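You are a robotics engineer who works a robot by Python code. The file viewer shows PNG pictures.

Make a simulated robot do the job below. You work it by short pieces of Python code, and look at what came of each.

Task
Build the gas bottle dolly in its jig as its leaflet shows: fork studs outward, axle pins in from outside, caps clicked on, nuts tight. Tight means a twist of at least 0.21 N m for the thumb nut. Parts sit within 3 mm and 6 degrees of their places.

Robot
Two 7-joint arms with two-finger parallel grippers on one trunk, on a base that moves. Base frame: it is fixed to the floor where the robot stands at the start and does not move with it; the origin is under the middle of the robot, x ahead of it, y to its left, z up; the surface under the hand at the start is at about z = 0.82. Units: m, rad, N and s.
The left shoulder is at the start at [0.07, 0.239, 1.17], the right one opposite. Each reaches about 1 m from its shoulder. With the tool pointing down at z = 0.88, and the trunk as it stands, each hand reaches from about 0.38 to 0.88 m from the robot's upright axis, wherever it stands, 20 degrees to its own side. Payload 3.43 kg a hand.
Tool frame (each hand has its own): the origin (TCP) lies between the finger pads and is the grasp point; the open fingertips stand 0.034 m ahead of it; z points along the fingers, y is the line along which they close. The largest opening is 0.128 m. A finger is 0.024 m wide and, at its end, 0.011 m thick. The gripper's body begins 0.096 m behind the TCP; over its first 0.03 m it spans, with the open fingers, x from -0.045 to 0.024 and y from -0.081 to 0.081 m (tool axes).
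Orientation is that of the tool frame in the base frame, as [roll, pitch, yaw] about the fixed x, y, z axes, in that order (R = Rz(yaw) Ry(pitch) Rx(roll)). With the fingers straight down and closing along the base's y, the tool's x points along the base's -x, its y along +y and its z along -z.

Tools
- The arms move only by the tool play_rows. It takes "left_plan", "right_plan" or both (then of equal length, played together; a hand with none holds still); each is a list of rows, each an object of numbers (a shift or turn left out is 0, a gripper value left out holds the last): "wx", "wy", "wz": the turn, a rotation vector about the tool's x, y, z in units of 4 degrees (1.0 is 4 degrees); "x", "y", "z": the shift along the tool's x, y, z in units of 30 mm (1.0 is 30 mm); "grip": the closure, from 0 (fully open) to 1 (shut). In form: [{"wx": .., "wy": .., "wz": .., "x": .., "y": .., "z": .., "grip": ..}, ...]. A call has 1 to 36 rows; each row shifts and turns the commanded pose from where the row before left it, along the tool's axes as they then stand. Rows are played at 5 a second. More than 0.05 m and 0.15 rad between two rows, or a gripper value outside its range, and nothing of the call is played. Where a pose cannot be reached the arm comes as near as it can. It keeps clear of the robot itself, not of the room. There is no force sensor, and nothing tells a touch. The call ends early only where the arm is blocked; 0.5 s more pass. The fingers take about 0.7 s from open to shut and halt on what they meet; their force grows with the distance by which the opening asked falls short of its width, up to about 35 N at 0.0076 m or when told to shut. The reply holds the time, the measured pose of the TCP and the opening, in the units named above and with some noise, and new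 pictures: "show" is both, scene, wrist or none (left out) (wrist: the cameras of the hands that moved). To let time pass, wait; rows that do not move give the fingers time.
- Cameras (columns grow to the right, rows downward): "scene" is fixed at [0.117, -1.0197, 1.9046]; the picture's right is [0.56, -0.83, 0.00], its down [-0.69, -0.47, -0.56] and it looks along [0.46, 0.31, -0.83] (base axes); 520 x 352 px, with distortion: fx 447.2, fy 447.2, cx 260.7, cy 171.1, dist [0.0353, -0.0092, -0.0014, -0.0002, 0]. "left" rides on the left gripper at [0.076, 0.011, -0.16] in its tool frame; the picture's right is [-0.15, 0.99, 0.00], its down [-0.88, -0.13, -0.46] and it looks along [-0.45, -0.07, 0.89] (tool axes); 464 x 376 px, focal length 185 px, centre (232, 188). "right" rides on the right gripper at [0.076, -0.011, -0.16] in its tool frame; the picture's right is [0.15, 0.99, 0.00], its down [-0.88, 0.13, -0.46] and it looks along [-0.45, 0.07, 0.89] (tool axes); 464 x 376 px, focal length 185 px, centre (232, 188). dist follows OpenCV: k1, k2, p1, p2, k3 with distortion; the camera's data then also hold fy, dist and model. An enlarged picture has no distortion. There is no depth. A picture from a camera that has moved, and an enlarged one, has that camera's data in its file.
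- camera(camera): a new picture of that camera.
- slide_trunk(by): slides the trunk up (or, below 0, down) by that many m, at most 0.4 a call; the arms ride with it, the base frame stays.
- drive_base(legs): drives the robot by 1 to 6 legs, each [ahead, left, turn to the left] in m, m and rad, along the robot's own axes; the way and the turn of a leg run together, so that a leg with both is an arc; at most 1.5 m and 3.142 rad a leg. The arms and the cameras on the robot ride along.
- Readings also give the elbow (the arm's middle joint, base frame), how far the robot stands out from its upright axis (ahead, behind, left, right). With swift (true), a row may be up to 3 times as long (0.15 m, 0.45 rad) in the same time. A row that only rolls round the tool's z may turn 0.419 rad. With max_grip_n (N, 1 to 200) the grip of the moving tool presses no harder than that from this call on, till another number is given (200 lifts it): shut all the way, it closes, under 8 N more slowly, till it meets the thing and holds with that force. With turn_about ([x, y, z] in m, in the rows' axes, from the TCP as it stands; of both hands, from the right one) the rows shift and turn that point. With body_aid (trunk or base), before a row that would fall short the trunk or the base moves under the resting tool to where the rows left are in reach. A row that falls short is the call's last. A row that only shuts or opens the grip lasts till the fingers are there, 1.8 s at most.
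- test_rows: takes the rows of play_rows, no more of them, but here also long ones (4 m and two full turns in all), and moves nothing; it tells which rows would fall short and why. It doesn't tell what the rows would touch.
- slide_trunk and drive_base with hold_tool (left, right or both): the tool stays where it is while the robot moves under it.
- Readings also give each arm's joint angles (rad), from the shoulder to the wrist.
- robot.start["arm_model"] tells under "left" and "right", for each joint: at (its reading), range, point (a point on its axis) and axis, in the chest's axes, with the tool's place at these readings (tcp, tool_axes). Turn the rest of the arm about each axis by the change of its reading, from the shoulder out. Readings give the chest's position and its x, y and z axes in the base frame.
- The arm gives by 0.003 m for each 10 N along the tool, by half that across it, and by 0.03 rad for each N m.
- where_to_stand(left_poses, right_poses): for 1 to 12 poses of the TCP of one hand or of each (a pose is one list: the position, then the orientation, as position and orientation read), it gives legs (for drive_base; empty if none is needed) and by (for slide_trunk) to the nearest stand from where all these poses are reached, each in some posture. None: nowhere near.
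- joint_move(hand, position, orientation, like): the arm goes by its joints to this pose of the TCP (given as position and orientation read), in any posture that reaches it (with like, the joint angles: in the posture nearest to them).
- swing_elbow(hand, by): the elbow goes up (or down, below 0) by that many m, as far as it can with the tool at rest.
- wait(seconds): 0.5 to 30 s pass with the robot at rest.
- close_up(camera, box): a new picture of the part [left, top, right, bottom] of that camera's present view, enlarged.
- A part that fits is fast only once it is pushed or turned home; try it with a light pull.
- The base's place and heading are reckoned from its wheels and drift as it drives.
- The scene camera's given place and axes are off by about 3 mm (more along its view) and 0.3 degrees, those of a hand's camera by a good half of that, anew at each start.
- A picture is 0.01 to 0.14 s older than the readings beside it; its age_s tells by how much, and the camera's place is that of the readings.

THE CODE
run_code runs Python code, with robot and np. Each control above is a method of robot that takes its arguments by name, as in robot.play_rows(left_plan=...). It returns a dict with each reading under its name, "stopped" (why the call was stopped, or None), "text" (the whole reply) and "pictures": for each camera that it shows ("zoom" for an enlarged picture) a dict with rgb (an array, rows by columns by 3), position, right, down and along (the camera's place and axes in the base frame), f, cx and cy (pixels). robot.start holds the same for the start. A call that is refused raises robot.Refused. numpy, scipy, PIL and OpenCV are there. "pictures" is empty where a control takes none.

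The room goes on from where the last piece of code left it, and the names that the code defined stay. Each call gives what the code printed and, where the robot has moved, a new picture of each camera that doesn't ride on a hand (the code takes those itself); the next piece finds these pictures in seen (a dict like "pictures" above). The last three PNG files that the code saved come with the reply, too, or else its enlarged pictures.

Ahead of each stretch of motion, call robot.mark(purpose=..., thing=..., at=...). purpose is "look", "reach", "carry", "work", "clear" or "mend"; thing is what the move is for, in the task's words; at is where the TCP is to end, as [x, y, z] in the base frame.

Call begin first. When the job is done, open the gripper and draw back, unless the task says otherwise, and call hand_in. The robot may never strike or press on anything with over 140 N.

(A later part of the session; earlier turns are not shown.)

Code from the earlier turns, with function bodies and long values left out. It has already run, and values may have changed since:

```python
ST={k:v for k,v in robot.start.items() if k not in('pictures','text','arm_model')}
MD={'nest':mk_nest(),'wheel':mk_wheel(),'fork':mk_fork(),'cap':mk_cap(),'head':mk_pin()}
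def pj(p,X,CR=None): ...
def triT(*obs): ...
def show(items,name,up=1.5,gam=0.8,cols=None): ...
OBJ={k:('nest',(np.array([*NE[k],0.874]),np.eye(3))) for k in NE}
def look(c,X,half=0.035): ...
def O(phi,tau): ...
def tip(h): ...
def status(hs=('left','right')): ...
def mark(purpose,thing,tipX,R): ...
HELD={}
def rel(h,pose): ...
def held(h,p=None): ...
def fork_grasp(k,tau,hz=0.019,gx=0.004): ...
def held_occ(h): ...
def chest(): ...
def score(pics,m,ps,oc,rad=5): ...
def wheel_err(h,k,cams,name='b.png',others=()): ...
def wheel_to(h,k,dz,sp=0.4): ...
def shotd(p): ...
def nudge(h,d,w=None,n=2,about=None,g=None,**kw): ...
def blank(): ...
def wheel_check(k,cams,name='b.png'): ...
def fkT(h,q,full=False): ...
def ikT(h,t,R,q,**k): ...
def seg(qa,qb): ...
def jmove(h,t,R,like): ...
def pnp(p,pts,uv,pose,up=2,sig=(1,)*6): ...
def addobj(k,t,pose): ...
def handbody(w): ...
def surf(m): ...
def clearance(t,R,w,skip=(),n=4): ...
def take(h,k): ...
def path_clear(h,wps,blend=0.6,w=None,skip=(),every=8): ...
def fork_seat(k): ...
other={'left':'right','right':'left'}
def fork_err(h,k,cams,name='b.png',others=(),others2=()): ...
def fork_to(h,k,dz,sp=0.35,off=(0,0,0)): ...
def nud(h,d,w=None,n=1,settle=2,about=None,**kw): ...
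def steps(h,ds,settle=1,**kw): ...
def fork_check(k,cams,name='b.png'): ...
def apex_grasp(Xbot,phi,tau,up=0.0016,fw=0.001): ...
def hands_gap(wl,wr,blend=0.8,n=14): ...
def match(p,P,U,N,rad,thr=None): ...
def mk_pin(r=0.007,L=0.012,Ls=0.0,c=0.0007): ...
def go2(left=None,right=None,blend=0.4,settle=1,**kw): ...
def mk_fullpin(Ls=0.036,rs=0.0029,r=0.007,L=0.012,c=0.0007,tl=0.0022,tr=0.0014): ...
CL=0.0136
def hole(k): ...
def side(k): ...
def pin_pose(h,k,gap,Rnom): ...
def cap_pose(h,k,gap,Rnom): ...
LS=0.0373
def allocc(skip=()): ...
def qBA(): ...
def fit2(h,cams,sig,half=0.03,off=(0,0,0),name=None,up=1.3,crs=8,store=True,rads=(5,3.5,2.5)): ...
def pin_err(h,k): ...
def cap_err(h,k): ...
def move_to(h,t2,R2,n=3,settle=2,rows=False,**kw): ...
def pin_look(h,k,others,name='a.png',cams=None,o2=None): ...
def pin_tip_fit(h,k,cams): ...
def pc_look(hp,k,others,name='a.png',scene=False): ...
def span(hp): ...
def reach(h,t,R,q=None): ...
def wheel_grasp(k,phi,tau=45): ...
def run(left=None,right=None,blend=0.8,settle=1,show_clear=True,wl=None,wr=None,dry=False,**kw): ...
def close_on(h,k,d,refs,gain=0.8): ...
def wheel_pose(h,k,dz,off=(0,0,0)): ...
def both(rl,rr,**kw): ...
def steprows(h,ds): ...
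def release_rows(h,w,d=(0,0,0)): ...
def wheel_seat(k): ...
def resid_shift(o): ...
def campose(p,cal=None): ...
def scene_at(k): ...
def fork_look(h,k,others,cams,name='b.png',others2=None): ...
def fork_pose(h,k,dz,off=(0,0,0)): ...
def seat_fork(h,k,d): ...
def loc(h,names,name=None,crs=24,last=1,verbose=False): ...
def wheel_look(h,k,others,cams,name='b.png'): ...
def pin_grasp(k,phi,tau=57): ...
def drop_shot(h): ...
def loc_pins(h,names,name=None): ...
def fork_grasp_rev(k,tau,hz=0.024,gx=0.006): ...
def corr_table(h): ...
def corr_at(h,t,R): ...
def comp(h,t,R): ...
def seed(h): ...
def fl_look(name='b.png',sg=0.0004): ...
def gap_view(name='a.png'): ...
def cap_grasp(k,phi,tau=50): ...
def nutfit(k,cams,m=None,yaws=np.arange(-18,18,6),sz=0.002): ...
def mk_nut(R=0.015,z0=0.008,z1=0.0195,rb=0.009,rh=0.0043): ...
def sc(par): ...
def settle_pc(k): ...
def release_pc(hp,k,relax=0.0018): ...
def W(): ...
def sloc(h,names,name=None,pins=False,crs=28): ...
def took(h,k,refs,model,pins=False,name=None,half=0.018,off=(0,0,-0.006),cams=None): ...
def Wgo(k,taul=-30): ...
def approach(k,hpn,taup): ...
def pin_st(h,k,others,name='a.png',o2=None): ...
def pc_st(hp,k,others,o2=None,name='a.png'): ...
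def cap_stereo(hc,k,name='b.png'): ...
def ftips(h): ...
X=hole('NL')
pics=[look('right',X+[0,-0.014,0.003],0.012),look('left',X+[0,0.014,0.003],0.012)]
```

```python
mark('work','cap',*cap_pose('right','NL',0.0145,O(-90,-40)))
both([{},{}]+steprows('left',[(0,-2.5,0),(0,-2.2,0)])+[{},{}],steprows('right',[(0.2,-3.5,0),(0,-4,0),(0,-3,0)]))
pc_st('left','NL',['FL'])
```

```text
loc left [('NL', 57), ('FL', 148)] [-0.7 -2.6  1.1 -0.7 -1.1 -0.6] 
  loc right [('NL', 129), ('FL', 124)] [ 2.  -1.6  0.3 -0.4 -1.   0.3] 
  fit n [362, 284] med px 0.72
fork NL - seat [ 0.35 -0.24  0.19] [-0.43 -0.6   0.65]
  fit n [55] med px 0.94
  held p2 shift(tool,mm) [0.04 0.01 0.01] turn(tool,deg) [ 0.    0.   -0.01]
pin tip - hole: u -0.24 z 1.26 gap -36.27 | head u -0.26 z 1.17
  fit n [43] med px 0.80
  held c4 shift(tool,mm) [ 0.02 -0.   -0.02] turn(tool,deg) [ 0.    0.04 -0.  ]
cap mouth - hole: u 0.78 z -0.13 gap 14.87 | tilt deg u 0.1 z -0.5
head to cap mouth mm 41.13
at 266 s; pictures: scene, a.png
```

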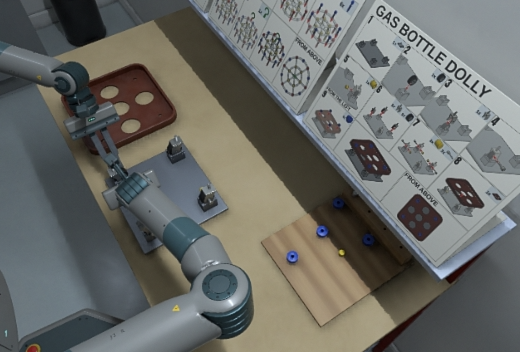

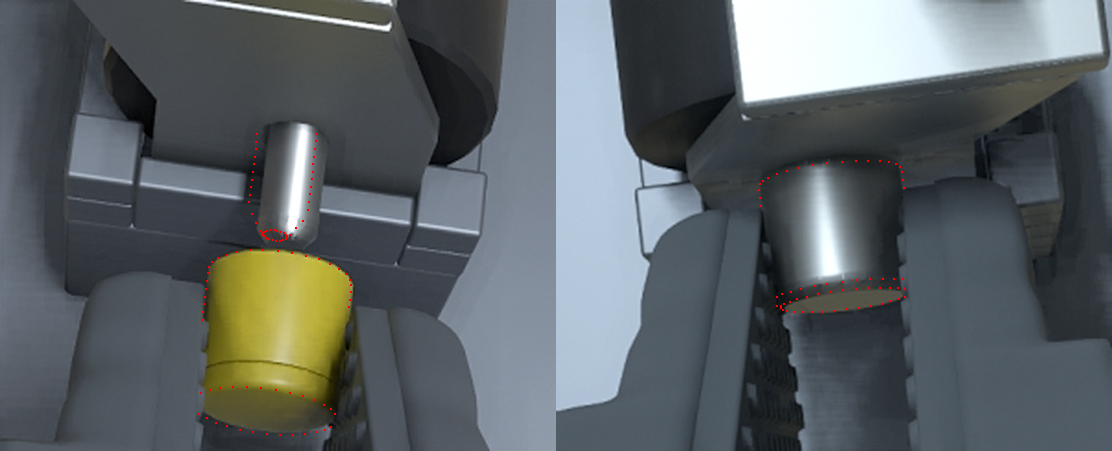

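```python
mark('work','cap',*cap_pose('right','NL',0.0,O(-90,-40)))
both([{}]*5+steprows('left',[(0,-1.4,-0.3),(0,-1.4,0),(0,-1.4,0)]),steprows('right',[(0.1,1.8,0.1),(0,2.2,0),(0,2.6,0),(0,2.8,0),(0,2.8,0),(0,2.2,0),(0,2.2,0),(0,2.0,0)])+[{},{}])
pc_st('left','NL',['FL'])
```

```text
loc left [('NL', 68), ('FL', 157)] [ 0.  -2.2  1.5 -0.7 -0.8 -0.8] 
  loc right [('NL', 70), ('FL', 123)] [ 1.7 -1.3 -0.2 -0.3 -0.7 -0.6] 
  fit n [364, 333] med px 0.75
fork NL - seat [0.33 0.17 0.51] [ 0.39 -0.66  0.3 ]
  fit n [51] med px 0.77
  held p2 shift(tool,mm) [0.   0.03 0.  ] turn(tool,deg) [-0.   -0.02  0.01]
pin tip - hole: u -0.21 z -0.19 gap -36.93 | head u -0.24 z 0.15
  fit n [40] med px 0.56
  held c4 shift(tool,mm) [-0.06  0.04 -0.04] turn(tool,deg) [-0.01  0.04  0.01]
cap mouth - hole: u 0.70 z -0.20 gap 1.70 | tilt deg u -0.1 z 0.2
head to cap mouth mm 27.29
at 268 s; pictures: scene, a.png
```

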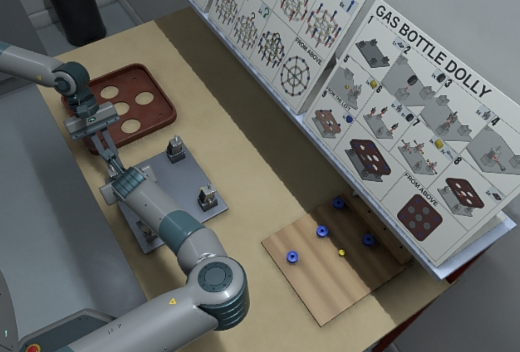

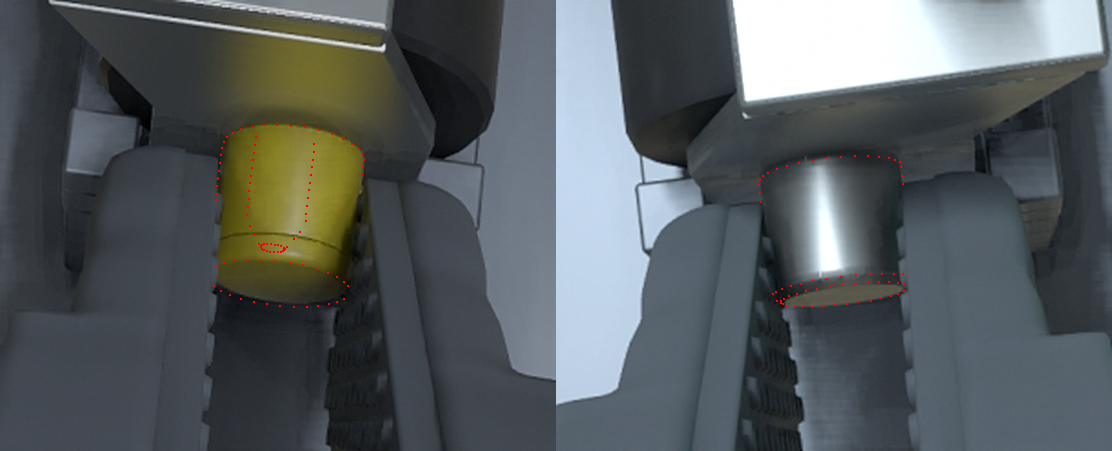

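```python
both(steprows('left',[(0,1.8,0),(0,1.8,0),(0,1.8,0)]),steprows('right',[(0,-2.4,0),(0,-2.4,0),(0,-2.3,0)])+[{},{}])
pc_st('left','NL',['FL'])
```

```text
loc left [('NL', 76), ('FL', 160)] [ 0.  -2.3  2.  -0.6 -1.3 -1.9] 
  loc right [('NL', 75), ('FL', 123)] [ 1.8 -1.   0.8 -0.3 -1.7  1. ] 
  fit n [368, 331] med px 0.71
fork NL - seat [0.28 0.01 0.33] [ 0.3  -0.61  0.39]
  fit n [55] med px 1.04
  held p2 shift(tool,mm) [-0.02 -0.01 -0.02] turn(tool,deg) [-0.01 -0.    0.01]
pin tip - hole: u -0.36 z 0.62 gap -36.68 | head u -0.34 z 0.59
  fit n [43] med px 0.55
  held c4 shift(tool,mm) [ 0.03  0.09 -0.02] turn(tool,deg) [-0.01  0.    0.01]
cap mouth - hole: u 0.56 z 0.31 gap 1.73 | tilt deg u 0.0 z -0.6
head to cap mouth mm 27.56
at 269 s; pictures: scene, a.png
```

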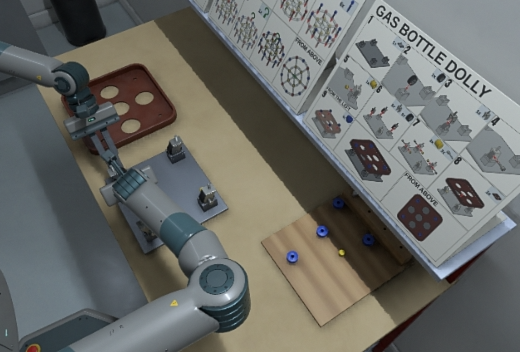

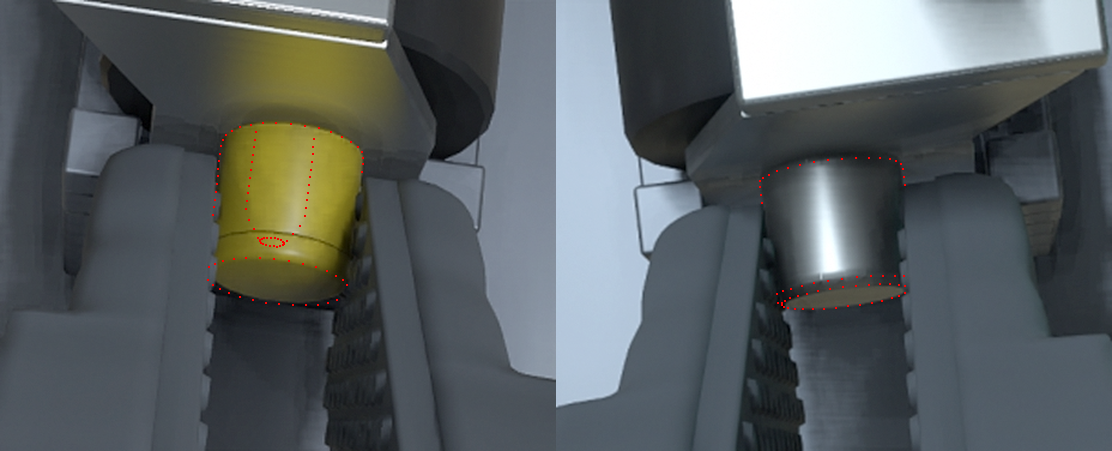

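```python
HSAVE=dict(HELD);HELD.clear();settle_pc('NL')
gp,Rp=pin_grasp('p1',-20,60);pp=gp-Rp[:,2]*0.05+[0,0,0.012]
gc,Rc_=cap_grasp('c3',22);pc_=gc-Rc_[:,2]*0.045+[0,0,0.02]
print(clearance(gp,Rp,0.028,skip=('p1',)),clearance(gp+[0,0,0.047],Rp,0.013,skip=('p1',),n=2),reach('left',gp,Rp,q=[1.46,-0.12,-1.88,0.72,-2.49,0.67,-1.79]))
print(clearance(gc,Rc_,0.028,skip=('c3',)),reach('right',gc,Rc_,q=[1.46,0.95,-1.85,1.93,-2.62,0.7,-1.94]))
def gap_at(tl,Rl,tr,Rr,wl=0.028,wr=0.028):
    P=[]
    for t,R,w in((tl,Rl,wl),(tr,Rr,wr)):P.append((handbody(w),t-0.034*R[:,2],R))
    best=9
    for a,b in((0,1),(1,0)):
        V=np.vstack([c.V for c in P[a][0]]);V=np.vstack([V]+[(c.V[:,None]*0.5+c.V[None]*0.5).reshape(-1,3) for c in P[a][0]])@P[a][2].T+P[a][1];Q=(V-P[b][1])@P[b][2]
        best=min(best,min((Q@c.eq[:,:3].T+c.eq[:,3]).max(1).min() for c in P[b][0]))
    return round(best*1e3)
print('gap at grasp',gap_at(gp,Rp,gc,Rc_),'hover',gap_at(pp,Rp,pc_,Rc_))
def W():
    tl,Rl=tip('left');tr,Rr=tip('right')
    wl=[(tl+[0,0.012,0.012],Rl,None,0.25),(tl+[0,0.04,0.085],Rl,None,0.6),(np.array([0.66,-0.10,1.04]),O(68,-12),None,0.9),(np.array([0.80,-0.30,1.04]),O(22,22),None),(np.array([0.92,-0.435,0.975]),O(-14,54),0.028),(comp('left',pp,Rp),Rp,0.028,0.5)]
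    wr=[(tr+[0,-0.007,0.014],Rr,None,0.3),(tr+[0,-0.025,0.08],Rr,None,0.8),(np.array([0.58,-0.27,1.03]),O(-78,-27),None,1.1),(np.array([0.68,-0.52,1.04]),O(-42,3),None,1.1),(np.array([0.82,-0.655,0.97]),O(12,40),0.028),(comp('right',pc_,Rc_),Rc_,0.028,0.4)]
    return wl,wr
wl,wr=W();run(wl,wr,dry=True,wl=0.03,wr=0.03)
```

```text
[(2.9, 'rack', 2), (35.4, 'n4', 1), (52.3, 'shelf', 8), (58.0, 'n2', 4)] [(18.4, 'shelf', 8), (35.3, 'rack', 0)] (np.float64(0.1), array([ 1.47,  0.07, -1.86,  0.92, -2.54,  0.59, -1.83]))
[(24.2, 'n2', 1), (29.6, 'n3', 2), (43.3, 'n1', 4), (57.9, 'rack', 3)] (np.float64(0.0), array([ 1.47,  0.62, -1.84,  1.45, -2.25,  0.48, -2.32]))
gap at grasp 35 hover 45
left: 2:FNL0/999 3:FNL2/999 10:PNL2/999 28:FNL0/999 54:FNL0/999 77:FNL0/999 91:FFL2/999 107:FFL0/999 101:shelf4/999 90:shelf4/999 83:shelf4/999 85:FFR0/999 85:shelf4/999 85:shelf4/999 65:shelf5/999 48:shelf5/999 45:shelf5/999 44:shelf5/999 44:shelf5/999 34:rack0/999
right: 2:FNL0/999 2:FNL2/999 9:FNL2/999 47:FNL0/999 81:FNR1/999 87:FNR0/999 108:FFR0/999 122:FFR0/999 130:shelf4/999 121:shelf4/999 122:shelf4/999 121:shelf5/999 125:shelf5/999 110:n10/999 83:n10/999 61:n10/999 56:n10/999 51:n11/999 49:c30/999 44:c30/999
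gap [30, 40, 88, 165, 151, 139, 130, 106, 93, 109, 102, 82, 65, 61]
test 31 rows: every row is in reach
at 269 s; pictures: scene
```

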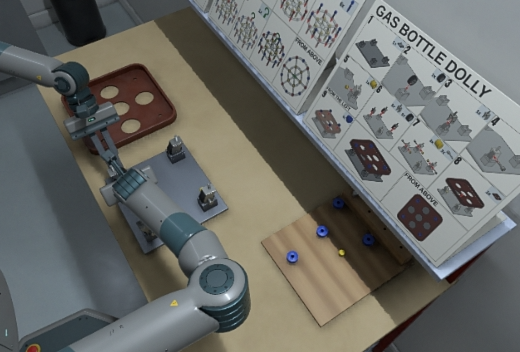

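```python
gc,Rc_=cap_grasp('c3',25);pc_=gc-Rc_[:,2]*0.045+[0,0,0.02]
release_pc('left','NL')
wl,wr=W();mark('reach','axle pin and cap',gp,Rp)
run(wl,wr,show_clear=False)
sloc('left',['p1','n3','n4'],name='a.png',pins=True);sloc('right',['c3','n1','n2','n3'],name='b.png');status()
```

```text
gap [29, 40, 88, 161, 150, 140, 132, 106, 93, 110, 104, 86, 71, 68]
test 31 rows: every row is in reach
left tip [ 1.017  -0.4905  0.9238] [-20.15  60.08  -0.12] open 0.0293 q [ 1.52  0.2  -1.81  1.25 -2.61  0.78 -1.75] elb [ 0.63 -0.13  1.15]
right tip [ 0.9113 -0.617   0.888 ] [24.99 50.07  0.18] open 0.0292 q [ 1.53  0.74 -1.8   1.62 -2.16  0.55 -2.43] elb [ 0.47 -0.92  1.15]
  loc left [('p1', 79), ('n3', 129), ('n4', 131)] [-2.3  1.1 -0.6 -0.7  0.6 -0.1] 
  loc right [('c3', 70), ('n1', 133), ('n2', 148), ('n3', 180)] [-0.5  2.8 -0.3 -0.1  0.1  0.6] 
left tip [ 1.0172 -0.4928  0.9237] [-20.26  60.08  -0.02] open 0.0293 q [ 1.52  0.2  -1.81  1.25 -2.61  0.78 -1.75] elb [ 0.63 -0.13  1.15]
right tip [ 0.9098 -0.6167  0.8881] [24.99 50.05  0.19] open 0.0292 q [ 1.53  0.74 -1.8   1.62 -2.16  0.55 -2.43] elb [ 0.47 -0.92  1.15]
at 277 s; pictures: scene, a.png, b.png
```

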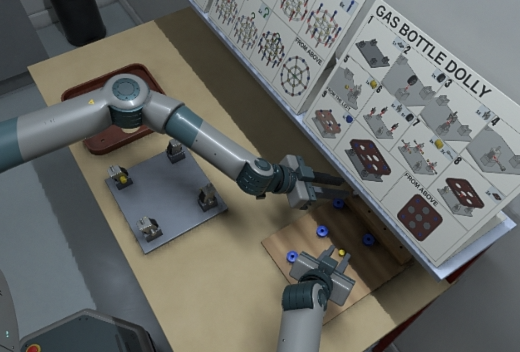

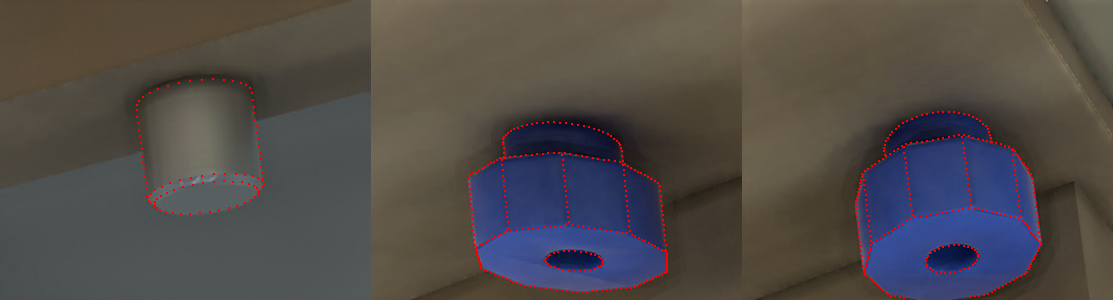

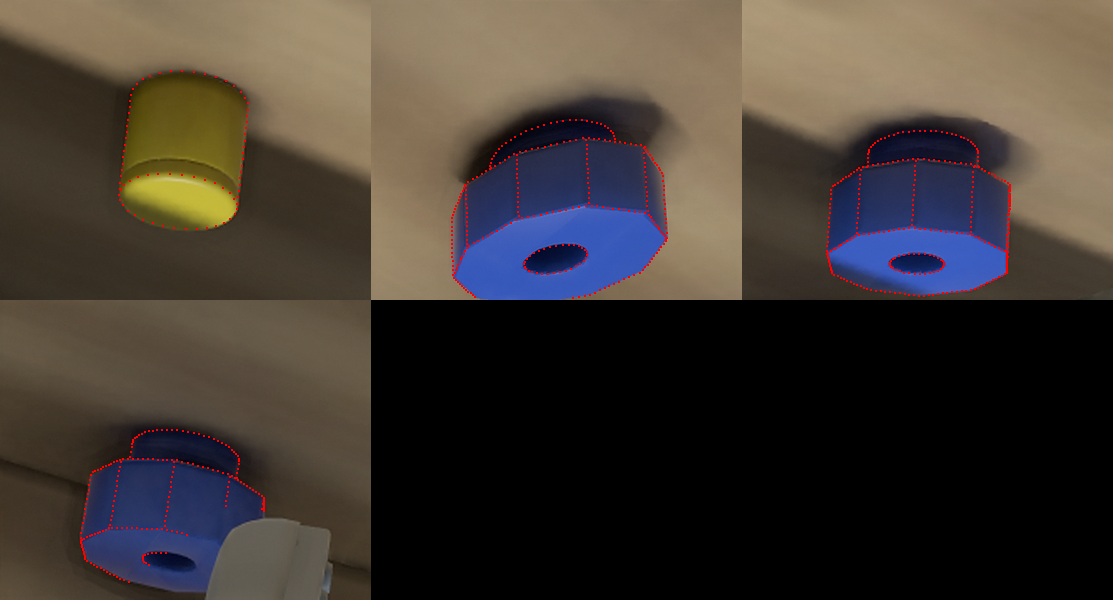

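```python
gp,Rp=pin_grasp('p1',-20,60);gc,Rc_=cap_grasp('c3',25)
go2([(gp-Rp[:,2]*0.02+[0,0,0.006],Rp,0.028,0.5),(gp+[0,0,0.001],Rp,0.028,0.25)],[(gc-Rc_[:,2]*0.02+[0,0,0.006],Rc_,0.028,0.5),(gc+[0,0,0.0005]+Rc_[:,2]*0.0005,Rc_,0.028,0.25)],settle=2,quiet=True)
sloc('left',['p1','n3','n4'],name='a.png',pins=True);sloc('right',['c3','n1','n2'],name='b.png')
gp,Rp=pin_grasp('p1',-20,60);gc,Rc_=cap_grasp('c3',25);D={}
for h,g in(('left',gp),('right',gc)):
    t,R=tip(h);D[h]=g-t;print(h,'to go',np.round((g-t)*1e3,1),'tool',np.round(R.T@(g-t)*1e3,1))
```

```text
loc left [('p1', 75), ('n3', 138), ('n4', 139)] [-4.3  2.4  0.7  1.9 -2.7  2.5] 
  loc right [('c3', 77), ('n1', 139), ('n2', 127)] [-0.6  3.3  0.4  1.4  0.2 -0.2] 
left to go [ 0.2 -0.8 -1.3] tool [ 0.9 -0.6  1. ]
right to go [-1.  -2.  -0.5] tool [ 1.5 -1.4 -1. ]
at 279 s; pictures: scene, a.png, b.png
```

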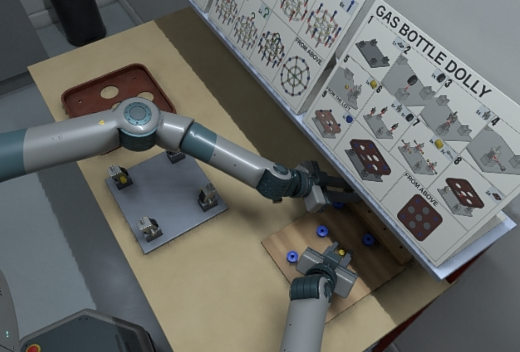

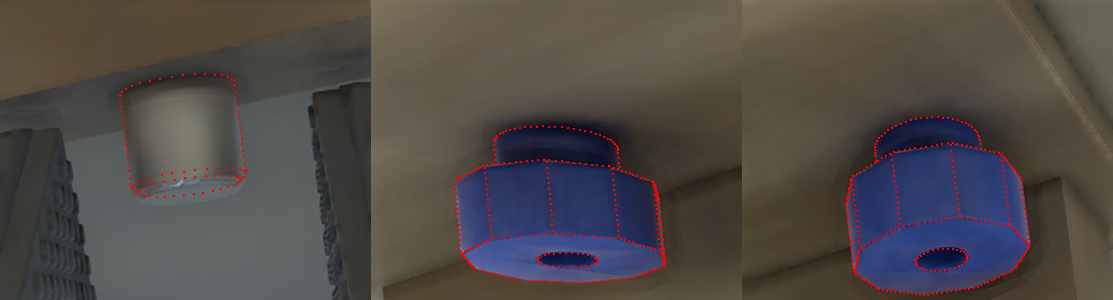

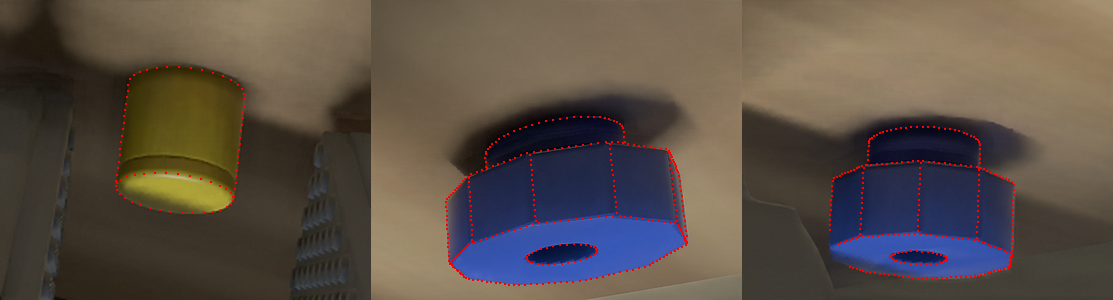

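```python
both(nudge('left',D['left']*[0.9,0.9,0.3],n=1,rows=True)+[dict(grip=1.0)],nudge('right',D['right']*0.9,n=1,rows=True)+[dict(grip=1.0)])
took('left','p1',['n3','n4'],'head',pins=True,name=None,off=(0,0,0.006));k_,m_,r_=HELD['left'];HELD['left']=(k_,MD['pin'],r_)
took('right','c3',['n1','n2'],'hcap',name='b.png')
tl,Rl=tip('left');tr,Rr=tip('right')
if 0.011<ST['left_opening']<0.0135 and 0.012<ST['right_opening']<0.0142:
    mark('carry','axle pin and cap',*pin_pose('left','FL',0.02,O(90,-30)))
    wl=[(tl+[0,0,0.012],Rl,None,0.2),(tl+[0,0,0.046],Rl,None,0.3)];wr=[(tr+[-0.003,-0.002,0.015],Rr,None,0.3),(tr+[-0.04,-0.035,0.045],Rr,None,0.5)]
    print(gap_at(wl[-1][0],Rl,wr[-1][0],Rr,0.013,0.013),clearance(wl[-1][0],Rl,0.0125,n=1))
    go2(wl,wr,blend=0.3,settle=1)
    r_=OBJ.pop('rack');fit2('left',['left'],(0.0005,0.0003,0.0005,0.02,0.02,0.02),half=0.036,off=(0,0,-0.016),name='a.png',crs=12);OBJ['rack']=r_
    X,R=held('left');print('pin tip',X-R[:,2]*LS)
```

```text
loc left [('n3', 141), ('n4', 139)] [-2.3  2.   0.3  0.2 -0.1 -0.4] 
left opening 0.0124 rel [14.2 -0.3  0. ]
  fit n [46] med px 0.78
  held p1 shift(tool,mm) [-0.4  -0.06 -0.2 ] turn(tool,deg) [-0.09 -0.19  0.15]
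[13.8 -0.1 -0.2]
  loc right [('n1', 137), ('n2', 134)] [-0.9  3.4  0.9  0.1 -0.5  0.6] 
right opening 0.0135 rel [ 3.1  0.3 -7.6]
  fit n [53] med px 0.68
  held c3 shift(tool,mm) [-0.01  0.33 -0.09] turn(tool,deg) [-0.11 -0.23  0.13]
[ 3.   0.3 -7.7]
73 [(18.2, 'shelf', 8)]
left tip [ 1.0601 -0.5069  0.9328] [-19.79  59.92   0.05] open 0.0124 q [ 1.53  0.1  -1.82  1.   -2.48  0.66 -1.88] elb [ 0.63 -0.17  1.15]
right tip [ 0.901  -0.6363  0.8871] [24.97 50.14  0.2 ] open 0.0135 q [ 1.53  0.78 -1.8   1.64 -2.14  0.53 -2.46] elb [ 0.45 -0.93  1.15]
  fit n [141] med px 0.61
  held p1 shift(tool,mm) [-0.03  0.04  0.  ] turn(tool,deg) [ 0.22  0.36 -0.41]
pin tip [ 1.0533 -0.5047  0.8837]
at 281 s; pictures: scene, b.png, a.png
```

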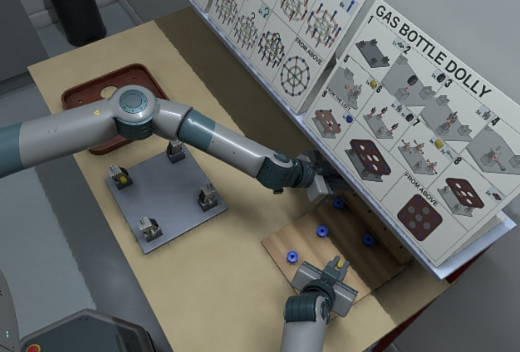

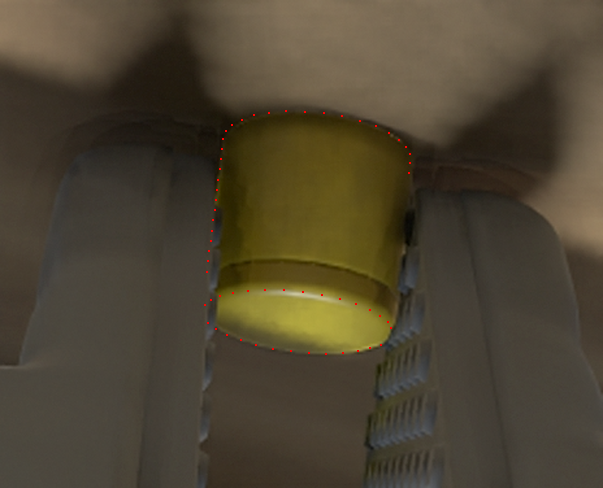

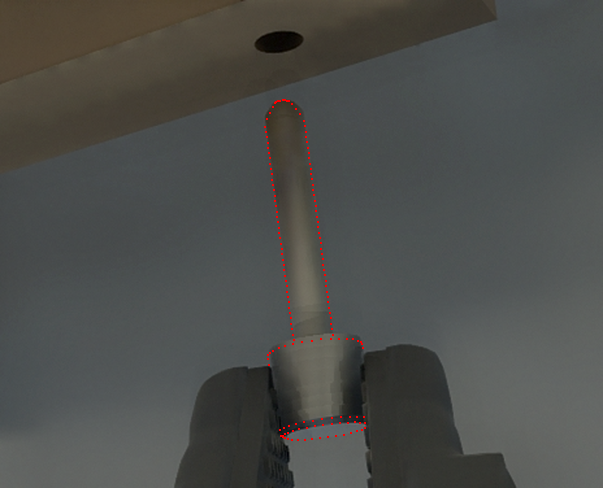

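```python
tl,Rl=tip('left');tr,Rr=tip('right');k='FL';u=0.7177
hp,Rhp=pin_pose('left',k,0.02,O(90,-30));hc,Rhc=cap_pose('right',k,0.022,O(-90,-40))
wl=[(tl+[-0.035,0.012,0.006],Rl,None,0.5),(np.array([0.93,-0.43,0.975]),O(-14,55),None),(np.array([0.81,-0.28,1.04]),O(25,22),None),(np.array([0.745,-0.10,1.04]),O(68,-12),None),(np.array([u+0.003,0.005,0.975]),O(88,-28),None),(comp('left',hp+[0,0.022,0.045],Rhp),Rhp,None,0.55)]
wr=[(tr+[-0.02,-0.012,0.012],Rr,None,0.16),(np.array([0.80,-0.66,0.97]),O(8,36),None,0.7),(np.array([0.73,-0.46,1.04]),O(-48,0),None),(np.array([u+0.003,-0.20,1.01]),O(-86,-35),None),(comp('right',hc+[0,-0.003,0.065],Rhc),Rhc,None,0.55)]
run(wl,wr,dry=True,wl=0.0125,wr=0.0135)
```

```text
left: 16:shelf8/11rack 18:shelf8/11rack 29:shelf5/19rack 36:shelf5/60n4 48:shelf5/93n2 66:shelf5/89FFR 78:shelf4/65FFR 79:shelf4/77FFR 79:shelf4/76FFR 74:shelf4/83FFR 67:shelf4/89FFR 59:shelf4/96FFL 67:shelf4/100FFL 79:shelf4/85FFL 91:FFL0/60FFL 72:FFL0/50FFL 63:FFL0/48FFL 63:FFL0/47FFL
right: 66:n20/90n2 67:n20/91n2 71:n11/93n1 72:n11/89n1 68:n11/88n1 77:n10/87n1 108:n10/110n1 124:shelf5/126n1 108:shelf5/139n1 98:shelf4/153n1 88:shelf4/167n1 86:shelf4/143FFR 84:shelf4/104FFR 82:shelf4/97FFR 80:FFR0/91FFR 88:FFR1/84FFR 95:FFL0/65FFL 58:FFL0/44FFL 35:FFL0/32FFL
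gap [101, 101, 108, 120, 129, 100, 83, 79, 79, 90, 135, 167, 146, 136]
test 30 rows: every row is in reach
at 281 s; pictures: scene
```

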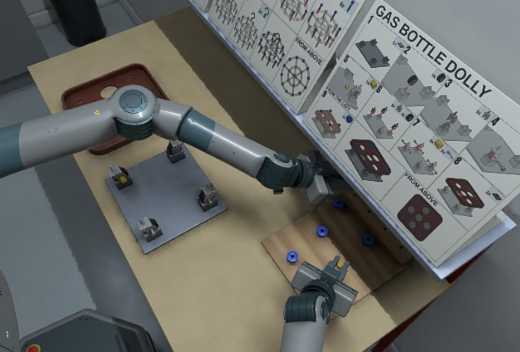

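```python
run(wl,wr,show_clear=False)
sloc('left',['FL','NL'],name='a.png');sloc('right',['FL','NL'],name='b.png');status()
fork_check('FL',['left','right'],name=None)
fit2('left',['left','right'],(0.001,0.0005,0.001,0.02,0.02,0.02),half=0.036,off=(0,0,-0.016),crs=12,rads=(10,6,4,2.5),name='c.png');pin_err('left','FL');cap_err('right','FL')
DP2=[look('right',np.array([0.656+a,0.165+b,0.83]),0.045) for a,b in((0,0),(-0.0835,0),(0,-0.0835),(0,0.0835),(-0.0934,0.0934),(-0.0934,-0.0934))]+[look('right',np.array([0.656,0.165,0.835]),0.2)]
DP2+=[look('scene',np.array([0.656+a,0.165+b,0.83]),0.08) for a,b in((-0.08,-0.08),(-0.08,0.08))]
```

```text
gap [101, 101, 108, 120, 129, 100, 83, 79, 79, 90, 135, 167, 146, 136]
test 30 rows: every row is in reach
left tip [ 0.7161 -0.0016  0.9116] [ 89.76 -29.88   0.21] open 0.0124 q [ 1.47  1.28 -1.5   1.6  -1.12  1.35 -1.22] elb [0.39 0.24 1.16]
right tip [ 0.7157 -0.1559  0.9268] [-90.05 -39.56  -0.18] open 0.0135 q [ 1.53  0.04 -1.6   1.41 -1.36  0.88 -0.38] elb [ 0.58 -0.64  1.15]
  loc left [('FL', 129), ('NL', 127)] [-0.7 -4.7  0.1 -1.3 -0.5 -0.5] 
  loc right [('FL', 69), ('NL', 167)] [-0.7 -2.4 -0.8 -0.8 -0.2  0.2] 
left tip [ 0.7164 -0.0029  0.9129] [ 89.78 -29.9    0.13] open 0.0124 q [ 1.47  1.28 -1.5   1.6  -1.12  1.35 -1.22] elb [0.39 0.24 1.16]
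right tip [ 0.715  -0.1585  0.926 ] [-90.04 -39.52  -0.17] open 0.0135 q [ 1.53  0.04 -1.6   1.41 -1.36  0.88 -0.38] elb [ 0.58 -0.64  1.15]
  fit n [373, 445] med px 0.64
fork FL - seat [ 0.16 -0.05  0.06] [-0.42 -0.14 -0.42]
  fit n [144, 141] med px 0.95
  held p1 shift(tool,mm) [-0.11  0.31  0.48] turn(tool,deg) [-0.04 -0.04  0.07]
pin tip - hole: u -1.59 z 42.03 gap 43.48 | head u -1.66 z 42.05
cap mouth - hole: u -2.42 z 56.43 gap 26.68 | tilt deg u 0.1 z 0.6
at 288 s; pictures: scene, a.png, b.png, c.png
```

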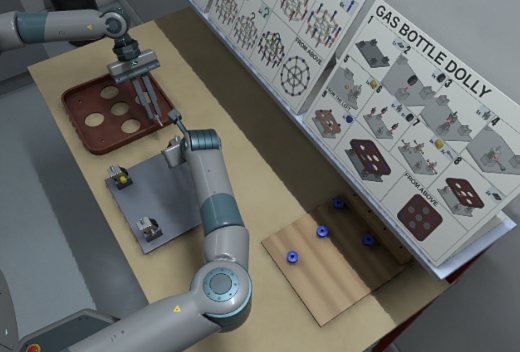

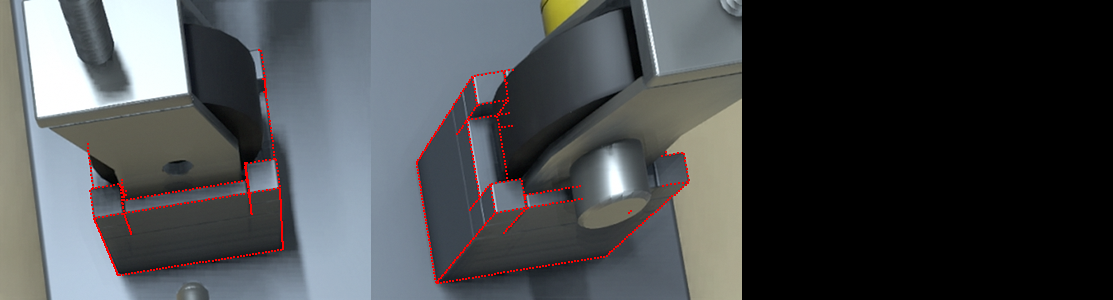

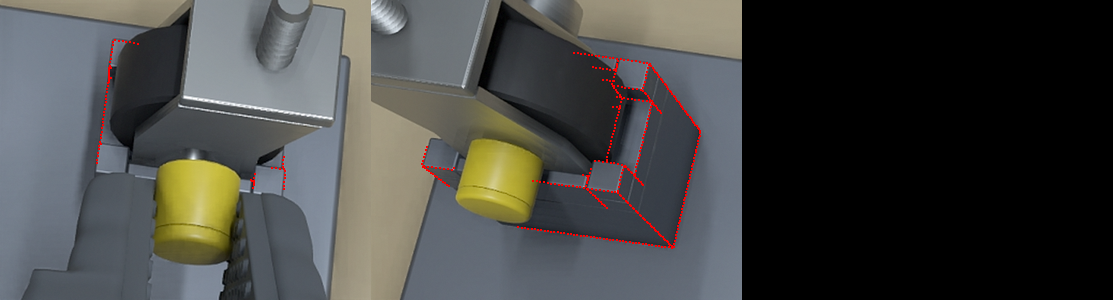

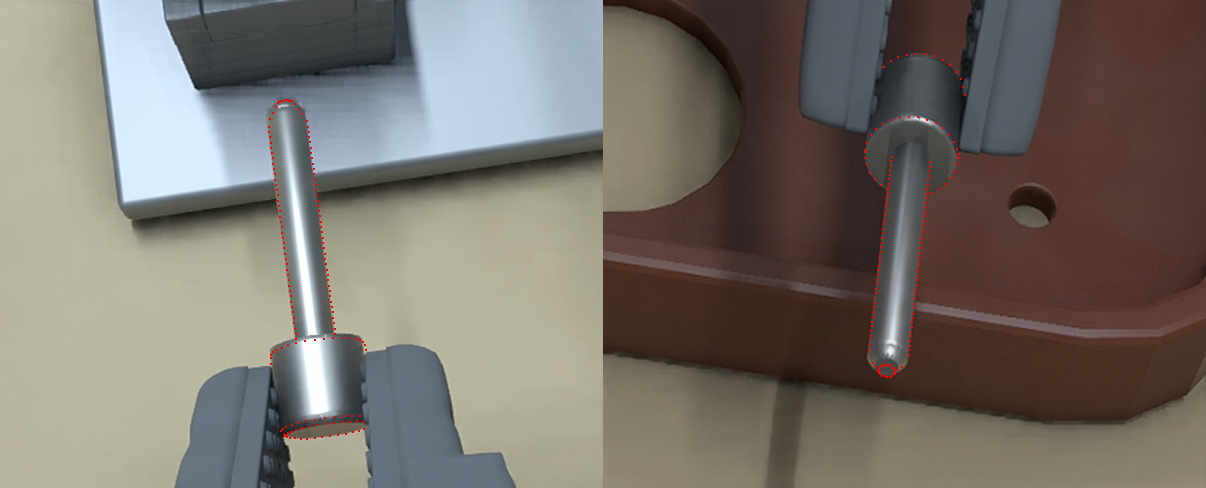

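```python
approach('FL','left',-30)
e=pin_st('left','FL',['NL']);cap_err('right','FL')
def cap_pics(hc,name='b.png'):
    X0,Ro=held(hc);pics=[look(c,X0-Ro[:,2]*0.006,0.02) for c in(hc,other[hc])];show([(p,[(MD['hcap'],(X0,Ro))],allocc((hc,))) for p in pics],name,up=1.3);return pics
cp=cap_pics('right')
```

```text
loc left [('FL', 153), ('NL', 178)] [-2.3 -3.4  0.6 -1.   0.5 -0.1] 
  loc right [('FL', 130), ('NL', 123)] [-0.8 -0.9  0.3 -0.3  0.2 -0.1] 
  fit n [399, 426] med px 0.65
fork FL - seat [ 0.31 -0.24  0.05] [-0.5  -0.24 -0.32]
  fit n [143, 100] med px 0.49
  held p1 shift(tool,mm) [ 0.03 -0.25 -0.11] turn(tool,deg) [-0.06  0.28  0.11]
pin tip - hole: u 0.90 z 1.20 gap 4.86 | head u 0.89 z 0.91
cap mouth - hole: u 0.95 z 3.33 gap 21.04 | tilt deg u 0.1 z 0.2
at 290 s; pictures: scene, a.png, b.png
```

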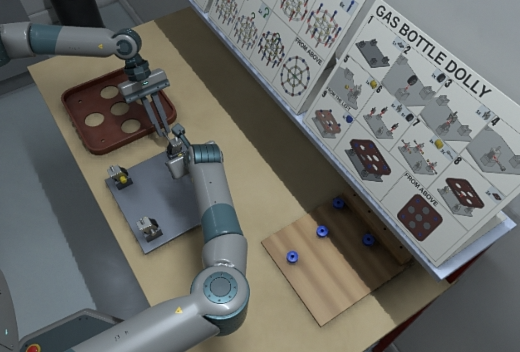

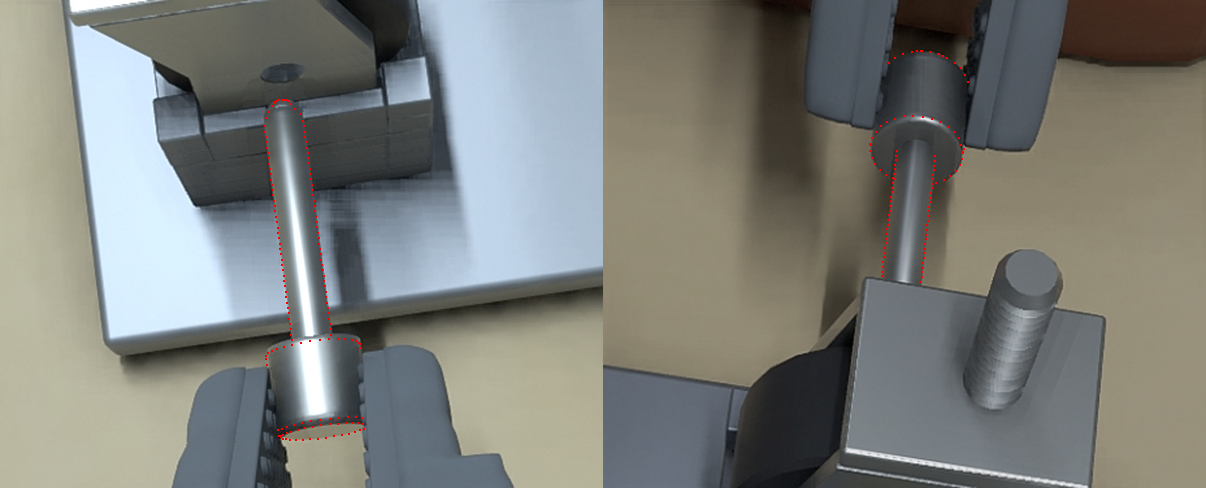

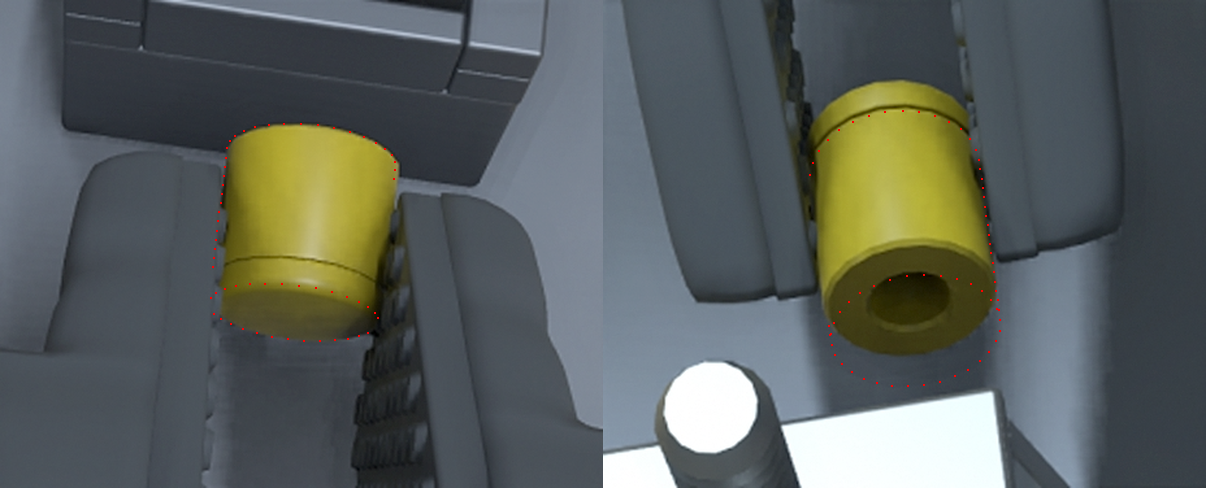

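```python
def cap_tri(hc,pics,U,V):
    X0,Ro=held(hc);M_=X0-Ro[:,2]*CL;u=pj(pics[0],M_)[0]*2
    Xm,er=triT((pics[0],u[0],u[1]),(pics[1],(U-603)/1.3*2,V/1.3*2));print('stereo shift',np.round((Xm-M_)*1e3,2),np.round(er*1e3,2))
    k_,m_,_=HELD[hc];HELD[hc]=(k_,m_,rel(hc,(X0+(Xm-M_),Ro)))
cap_tri('right',cp,908,299);cap_err('right','FL')
hc,Rhc=cap_pose('right','FL',0.02,O(-90,-40))
mark('work','axle pin',*pin_pose('left','FL',-LS,O(90,-30)))
both(steprows('left',[(-0.9,-1.3,-1.0),(0,-1.3,0),(0,-2,0),(0,-2.5,0),(0,-2.5,0),(0,-2.5,0),(0,-2.7,0)])+[{}],move_to('right',hc,Rhc,n=4,settle=0,rows=True))
e=pin_st('left','FL',['NL']);cap_err('right','FL')
```

```text
stereo shift [-0.01 -1.08  2.7 ] [0.17 0.17]
cap mouth - hole: u 0.94 z 6.03 gap 22.13 | tilt deg u 0.1 z 0.2
  loc left [('FL', 176), ('NL', 124)] [-1.3 -3.7 -0.3 -1.1  0.1 -0.6] 
  loc right [('FL', 157), ('NL', 168)] [-0.3 -2.   0.2 -0.7 -0.4  0.6] 
  fit n [415, 429] med px 0.76
fork FL - seat [-0.27 -0.36  0.  ] [-0.34 -0.09  1.36]
  fit n [114, 67] med px 0.55
  held p1 shift(tool,mm) [-0.1  -0.    0.36] turn(tool,deg) [-0.03 -0.02  0.06]
pin tip - hole: u -0.51 z -0.23 gap -9.08 | head u -0.45 z -0.45
cap mouth - hole: u 0.35 z 1.22 gap 20.41 | tilt deg u 0.1 z -0.2
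at 292 s; pictures: scene, a.png
```

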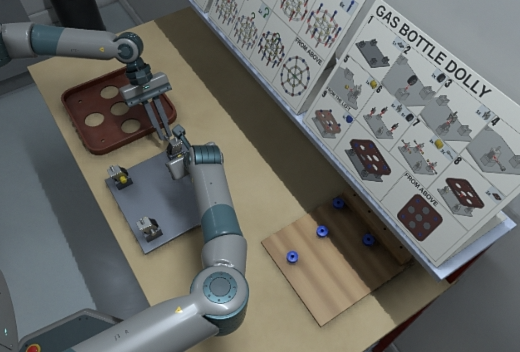

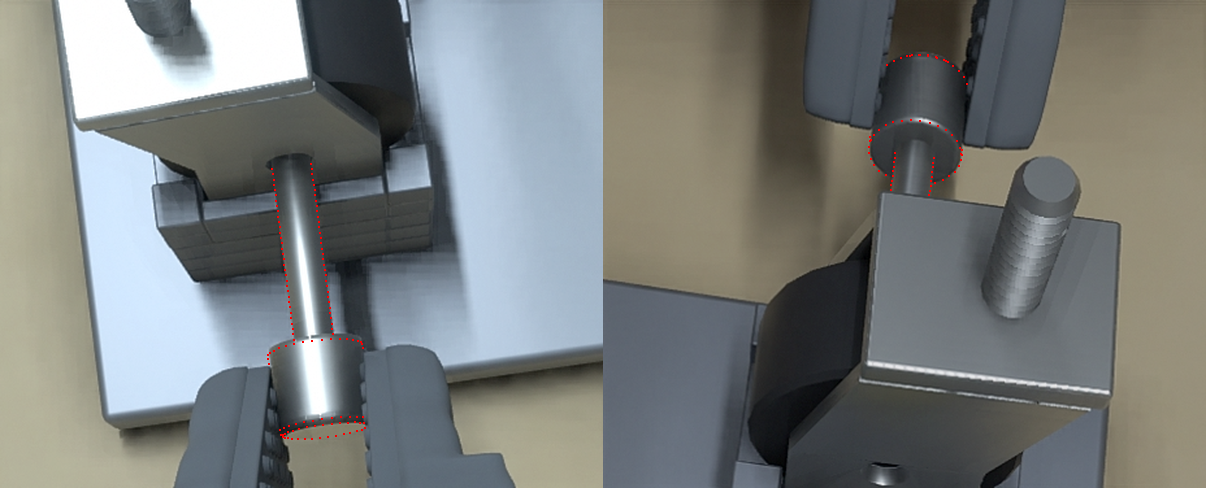

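```python
both(steprows('left',[(0.6,-3,0.1),(0,-4,0),(0,-4,0),(0,-3,0),(0,-3,0),(0,-3.5,0),(0,-3.5,0),(0,-2.5,0)])+[{}],steprows('right',[(-0.3,1.5,-0.5),(0,1.5,-0.4),(0,1.5,0)]))
pc_st('left','FL',['NL']);cp=cap_pics('right')
```

```text
loc left [('FL', 102), ('NL', 123)] [-1.2 -3.   1.  -0.5  0.1 -0.8] 
  loc right [('FL', 152), ('NL', 180)] [-1.2 -1.3  0.6 -0.1  0.2  0. ] 
  fit n [433, 434] med px 0.85
fork FL - seat [-0.79 -0.36  0.09] [0.29 0.96 0.14]
  fit n [55] med px 0.70
  held p1 shift(tool,mm) [-0.07  0.03 -0.04] turn(tool,deg) [-0.   -0.    0.01]
pin tip - hole: u 0.30 z 0.45 gap -34.86 | head u 0.40 z 0.29
  fit n [49] med px 0.58
  held c3 shift(tool,mm) [-0.17  0.02 -0.06] turn(tool,deg) [-0.01  0.04  0.01]
cap mouth - hole: u 0.85 z -0.43 gap 15.87 | tilt deg u 0.1 z -0.1
head to cap mouth mm 43.51
at 294 s; pictures: scene, a.png, b.png
```

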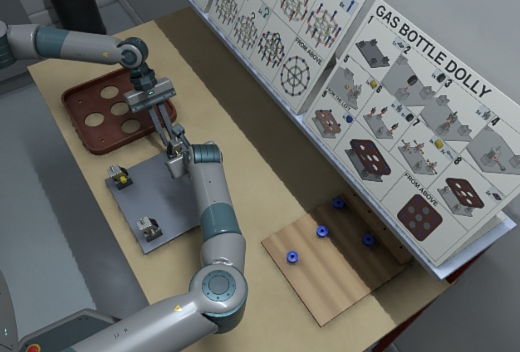

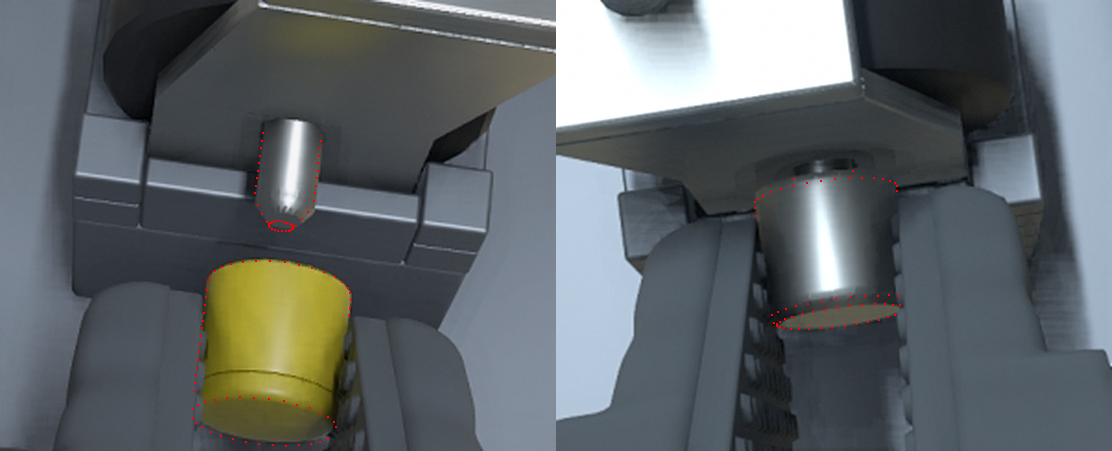

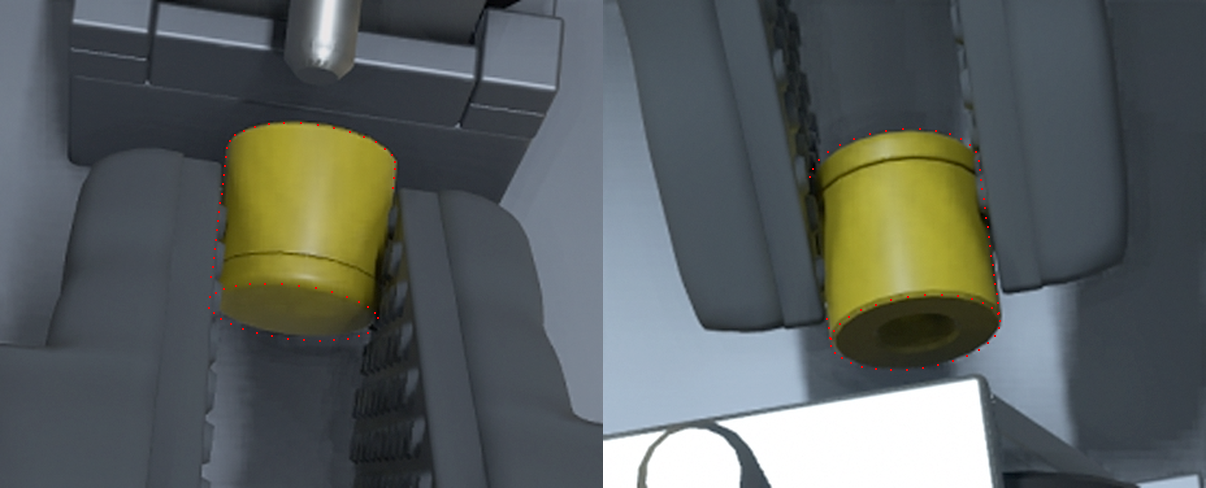

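```python
mark('work','cap',*cap_pose('right','FL',0.0,O(-90,-40)))
both(steprows('left',[(0,-1.7,0)]),steprows('right',[(-0.4,1.2,0.7),(0,1.8,0),(0,2,0),(0,2.5,0),(0,2.8,0),(0,2.8,0)])+[{}])
pc_st('left','FL',['NL'])
```

```text
loc left [('FL', 75), ('NL', 177)] [-1.2 -2.7 -0.6 -0.  -0.4 -0.7] 
  loc right [('FL', 96), ('NL', 123)] [-1.1 -0.8  0.5 -0.2  0.3  0.3] 
  fit n [421, 426] med px 0.86
fork FL - seat [-0.82 -0.46 -0.15] [-0.05 -0.08  0.11]
  fit n [57] med px 0.98
  held p1 shift(tool,mm) [0.   0.02 0.  ] turn(tool,deg) [-0.   -0.    0.01]
pin tip - hole: u 0.56 z -0.05 gap -36.80 | head u 0.70 z -0.18
  fit n [51] med px 0.55
  held c3 shift(tool,mm) [-0.03  0.01 -0.04] turn(tool,deg) [-0.01  0.03  0.01]
cap mouth - hole: u 0.09 z 0.56 gap 2.07 | tilt deg u 0.0 z -0.1
head to cap mouth mm 27.78
at 295 s; pictures: scene, a.png
```

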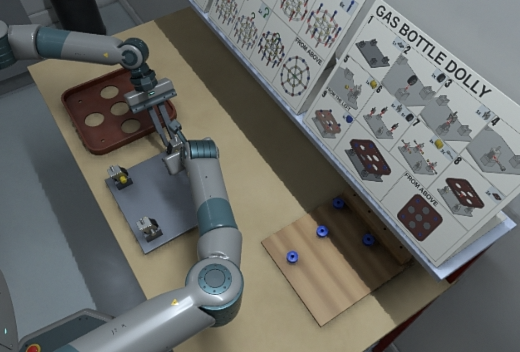

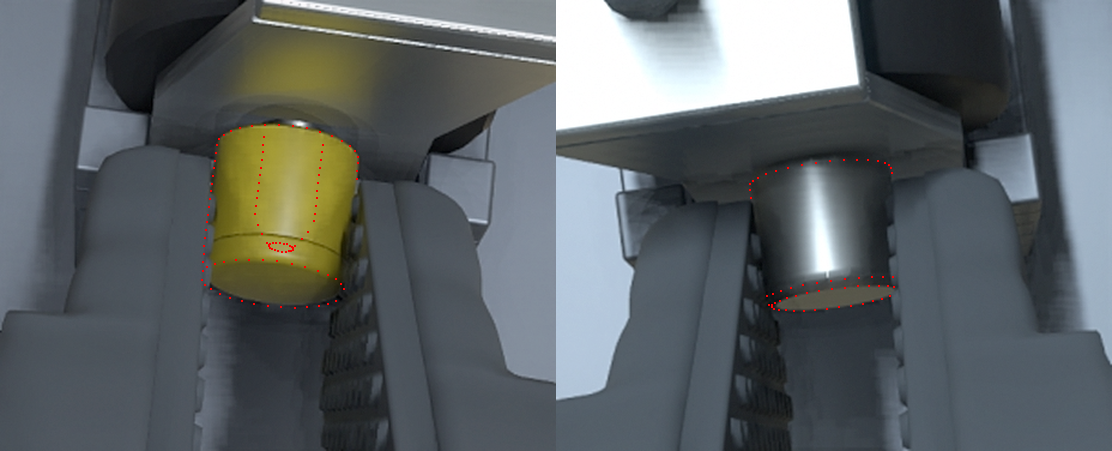

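```python
both(steprows('left',[(0,-1.3,0),(0,-1.3,0),(0,-1.3,0)]),steprows('right',[(0.2,1.9,-0.3),(0,1.9,0),(0,1.9,0)])+[{},{}])
pc_st('left','FL',['NL'])
```

```text
loc left [('FL', 65), ('NL', 168)] [-1.4 -1.8  0.2  0.1 -0.2 -0.2] 
  loc right [('FL', 84), ('NL', 177)] [-1.3 -0.4 -0.  -0.2  0.   0.5] 
  fit n [422, 424] med px 0.77
fork FL - seat [-0.7  -0.34 -0.2 ] [0.48 0.28 0.24]
  fit n [55] med px 0.82
  held p1 shift(tool,mm) [ 0. -0. -0.] turn(tool,deg) [-0.01 -0.    0.01]
pin tip - hole: u 0.74 z -0.08 gap -36.82 | head u 0.77 z 0.10
  fit n [52] med px 0.46
  held c3 shift(tool,mm) [-0.04  0.03 -0.04] turn(tool,deg) [-0.02  0.01  0.02]
cap mouth - hole: u 0.78 z 0.66 gap 1.18 | tilt deg u 0.0 z 0.3
head to cap mouth mm 26.86
at 297 s; pictures: scene, a.png
```

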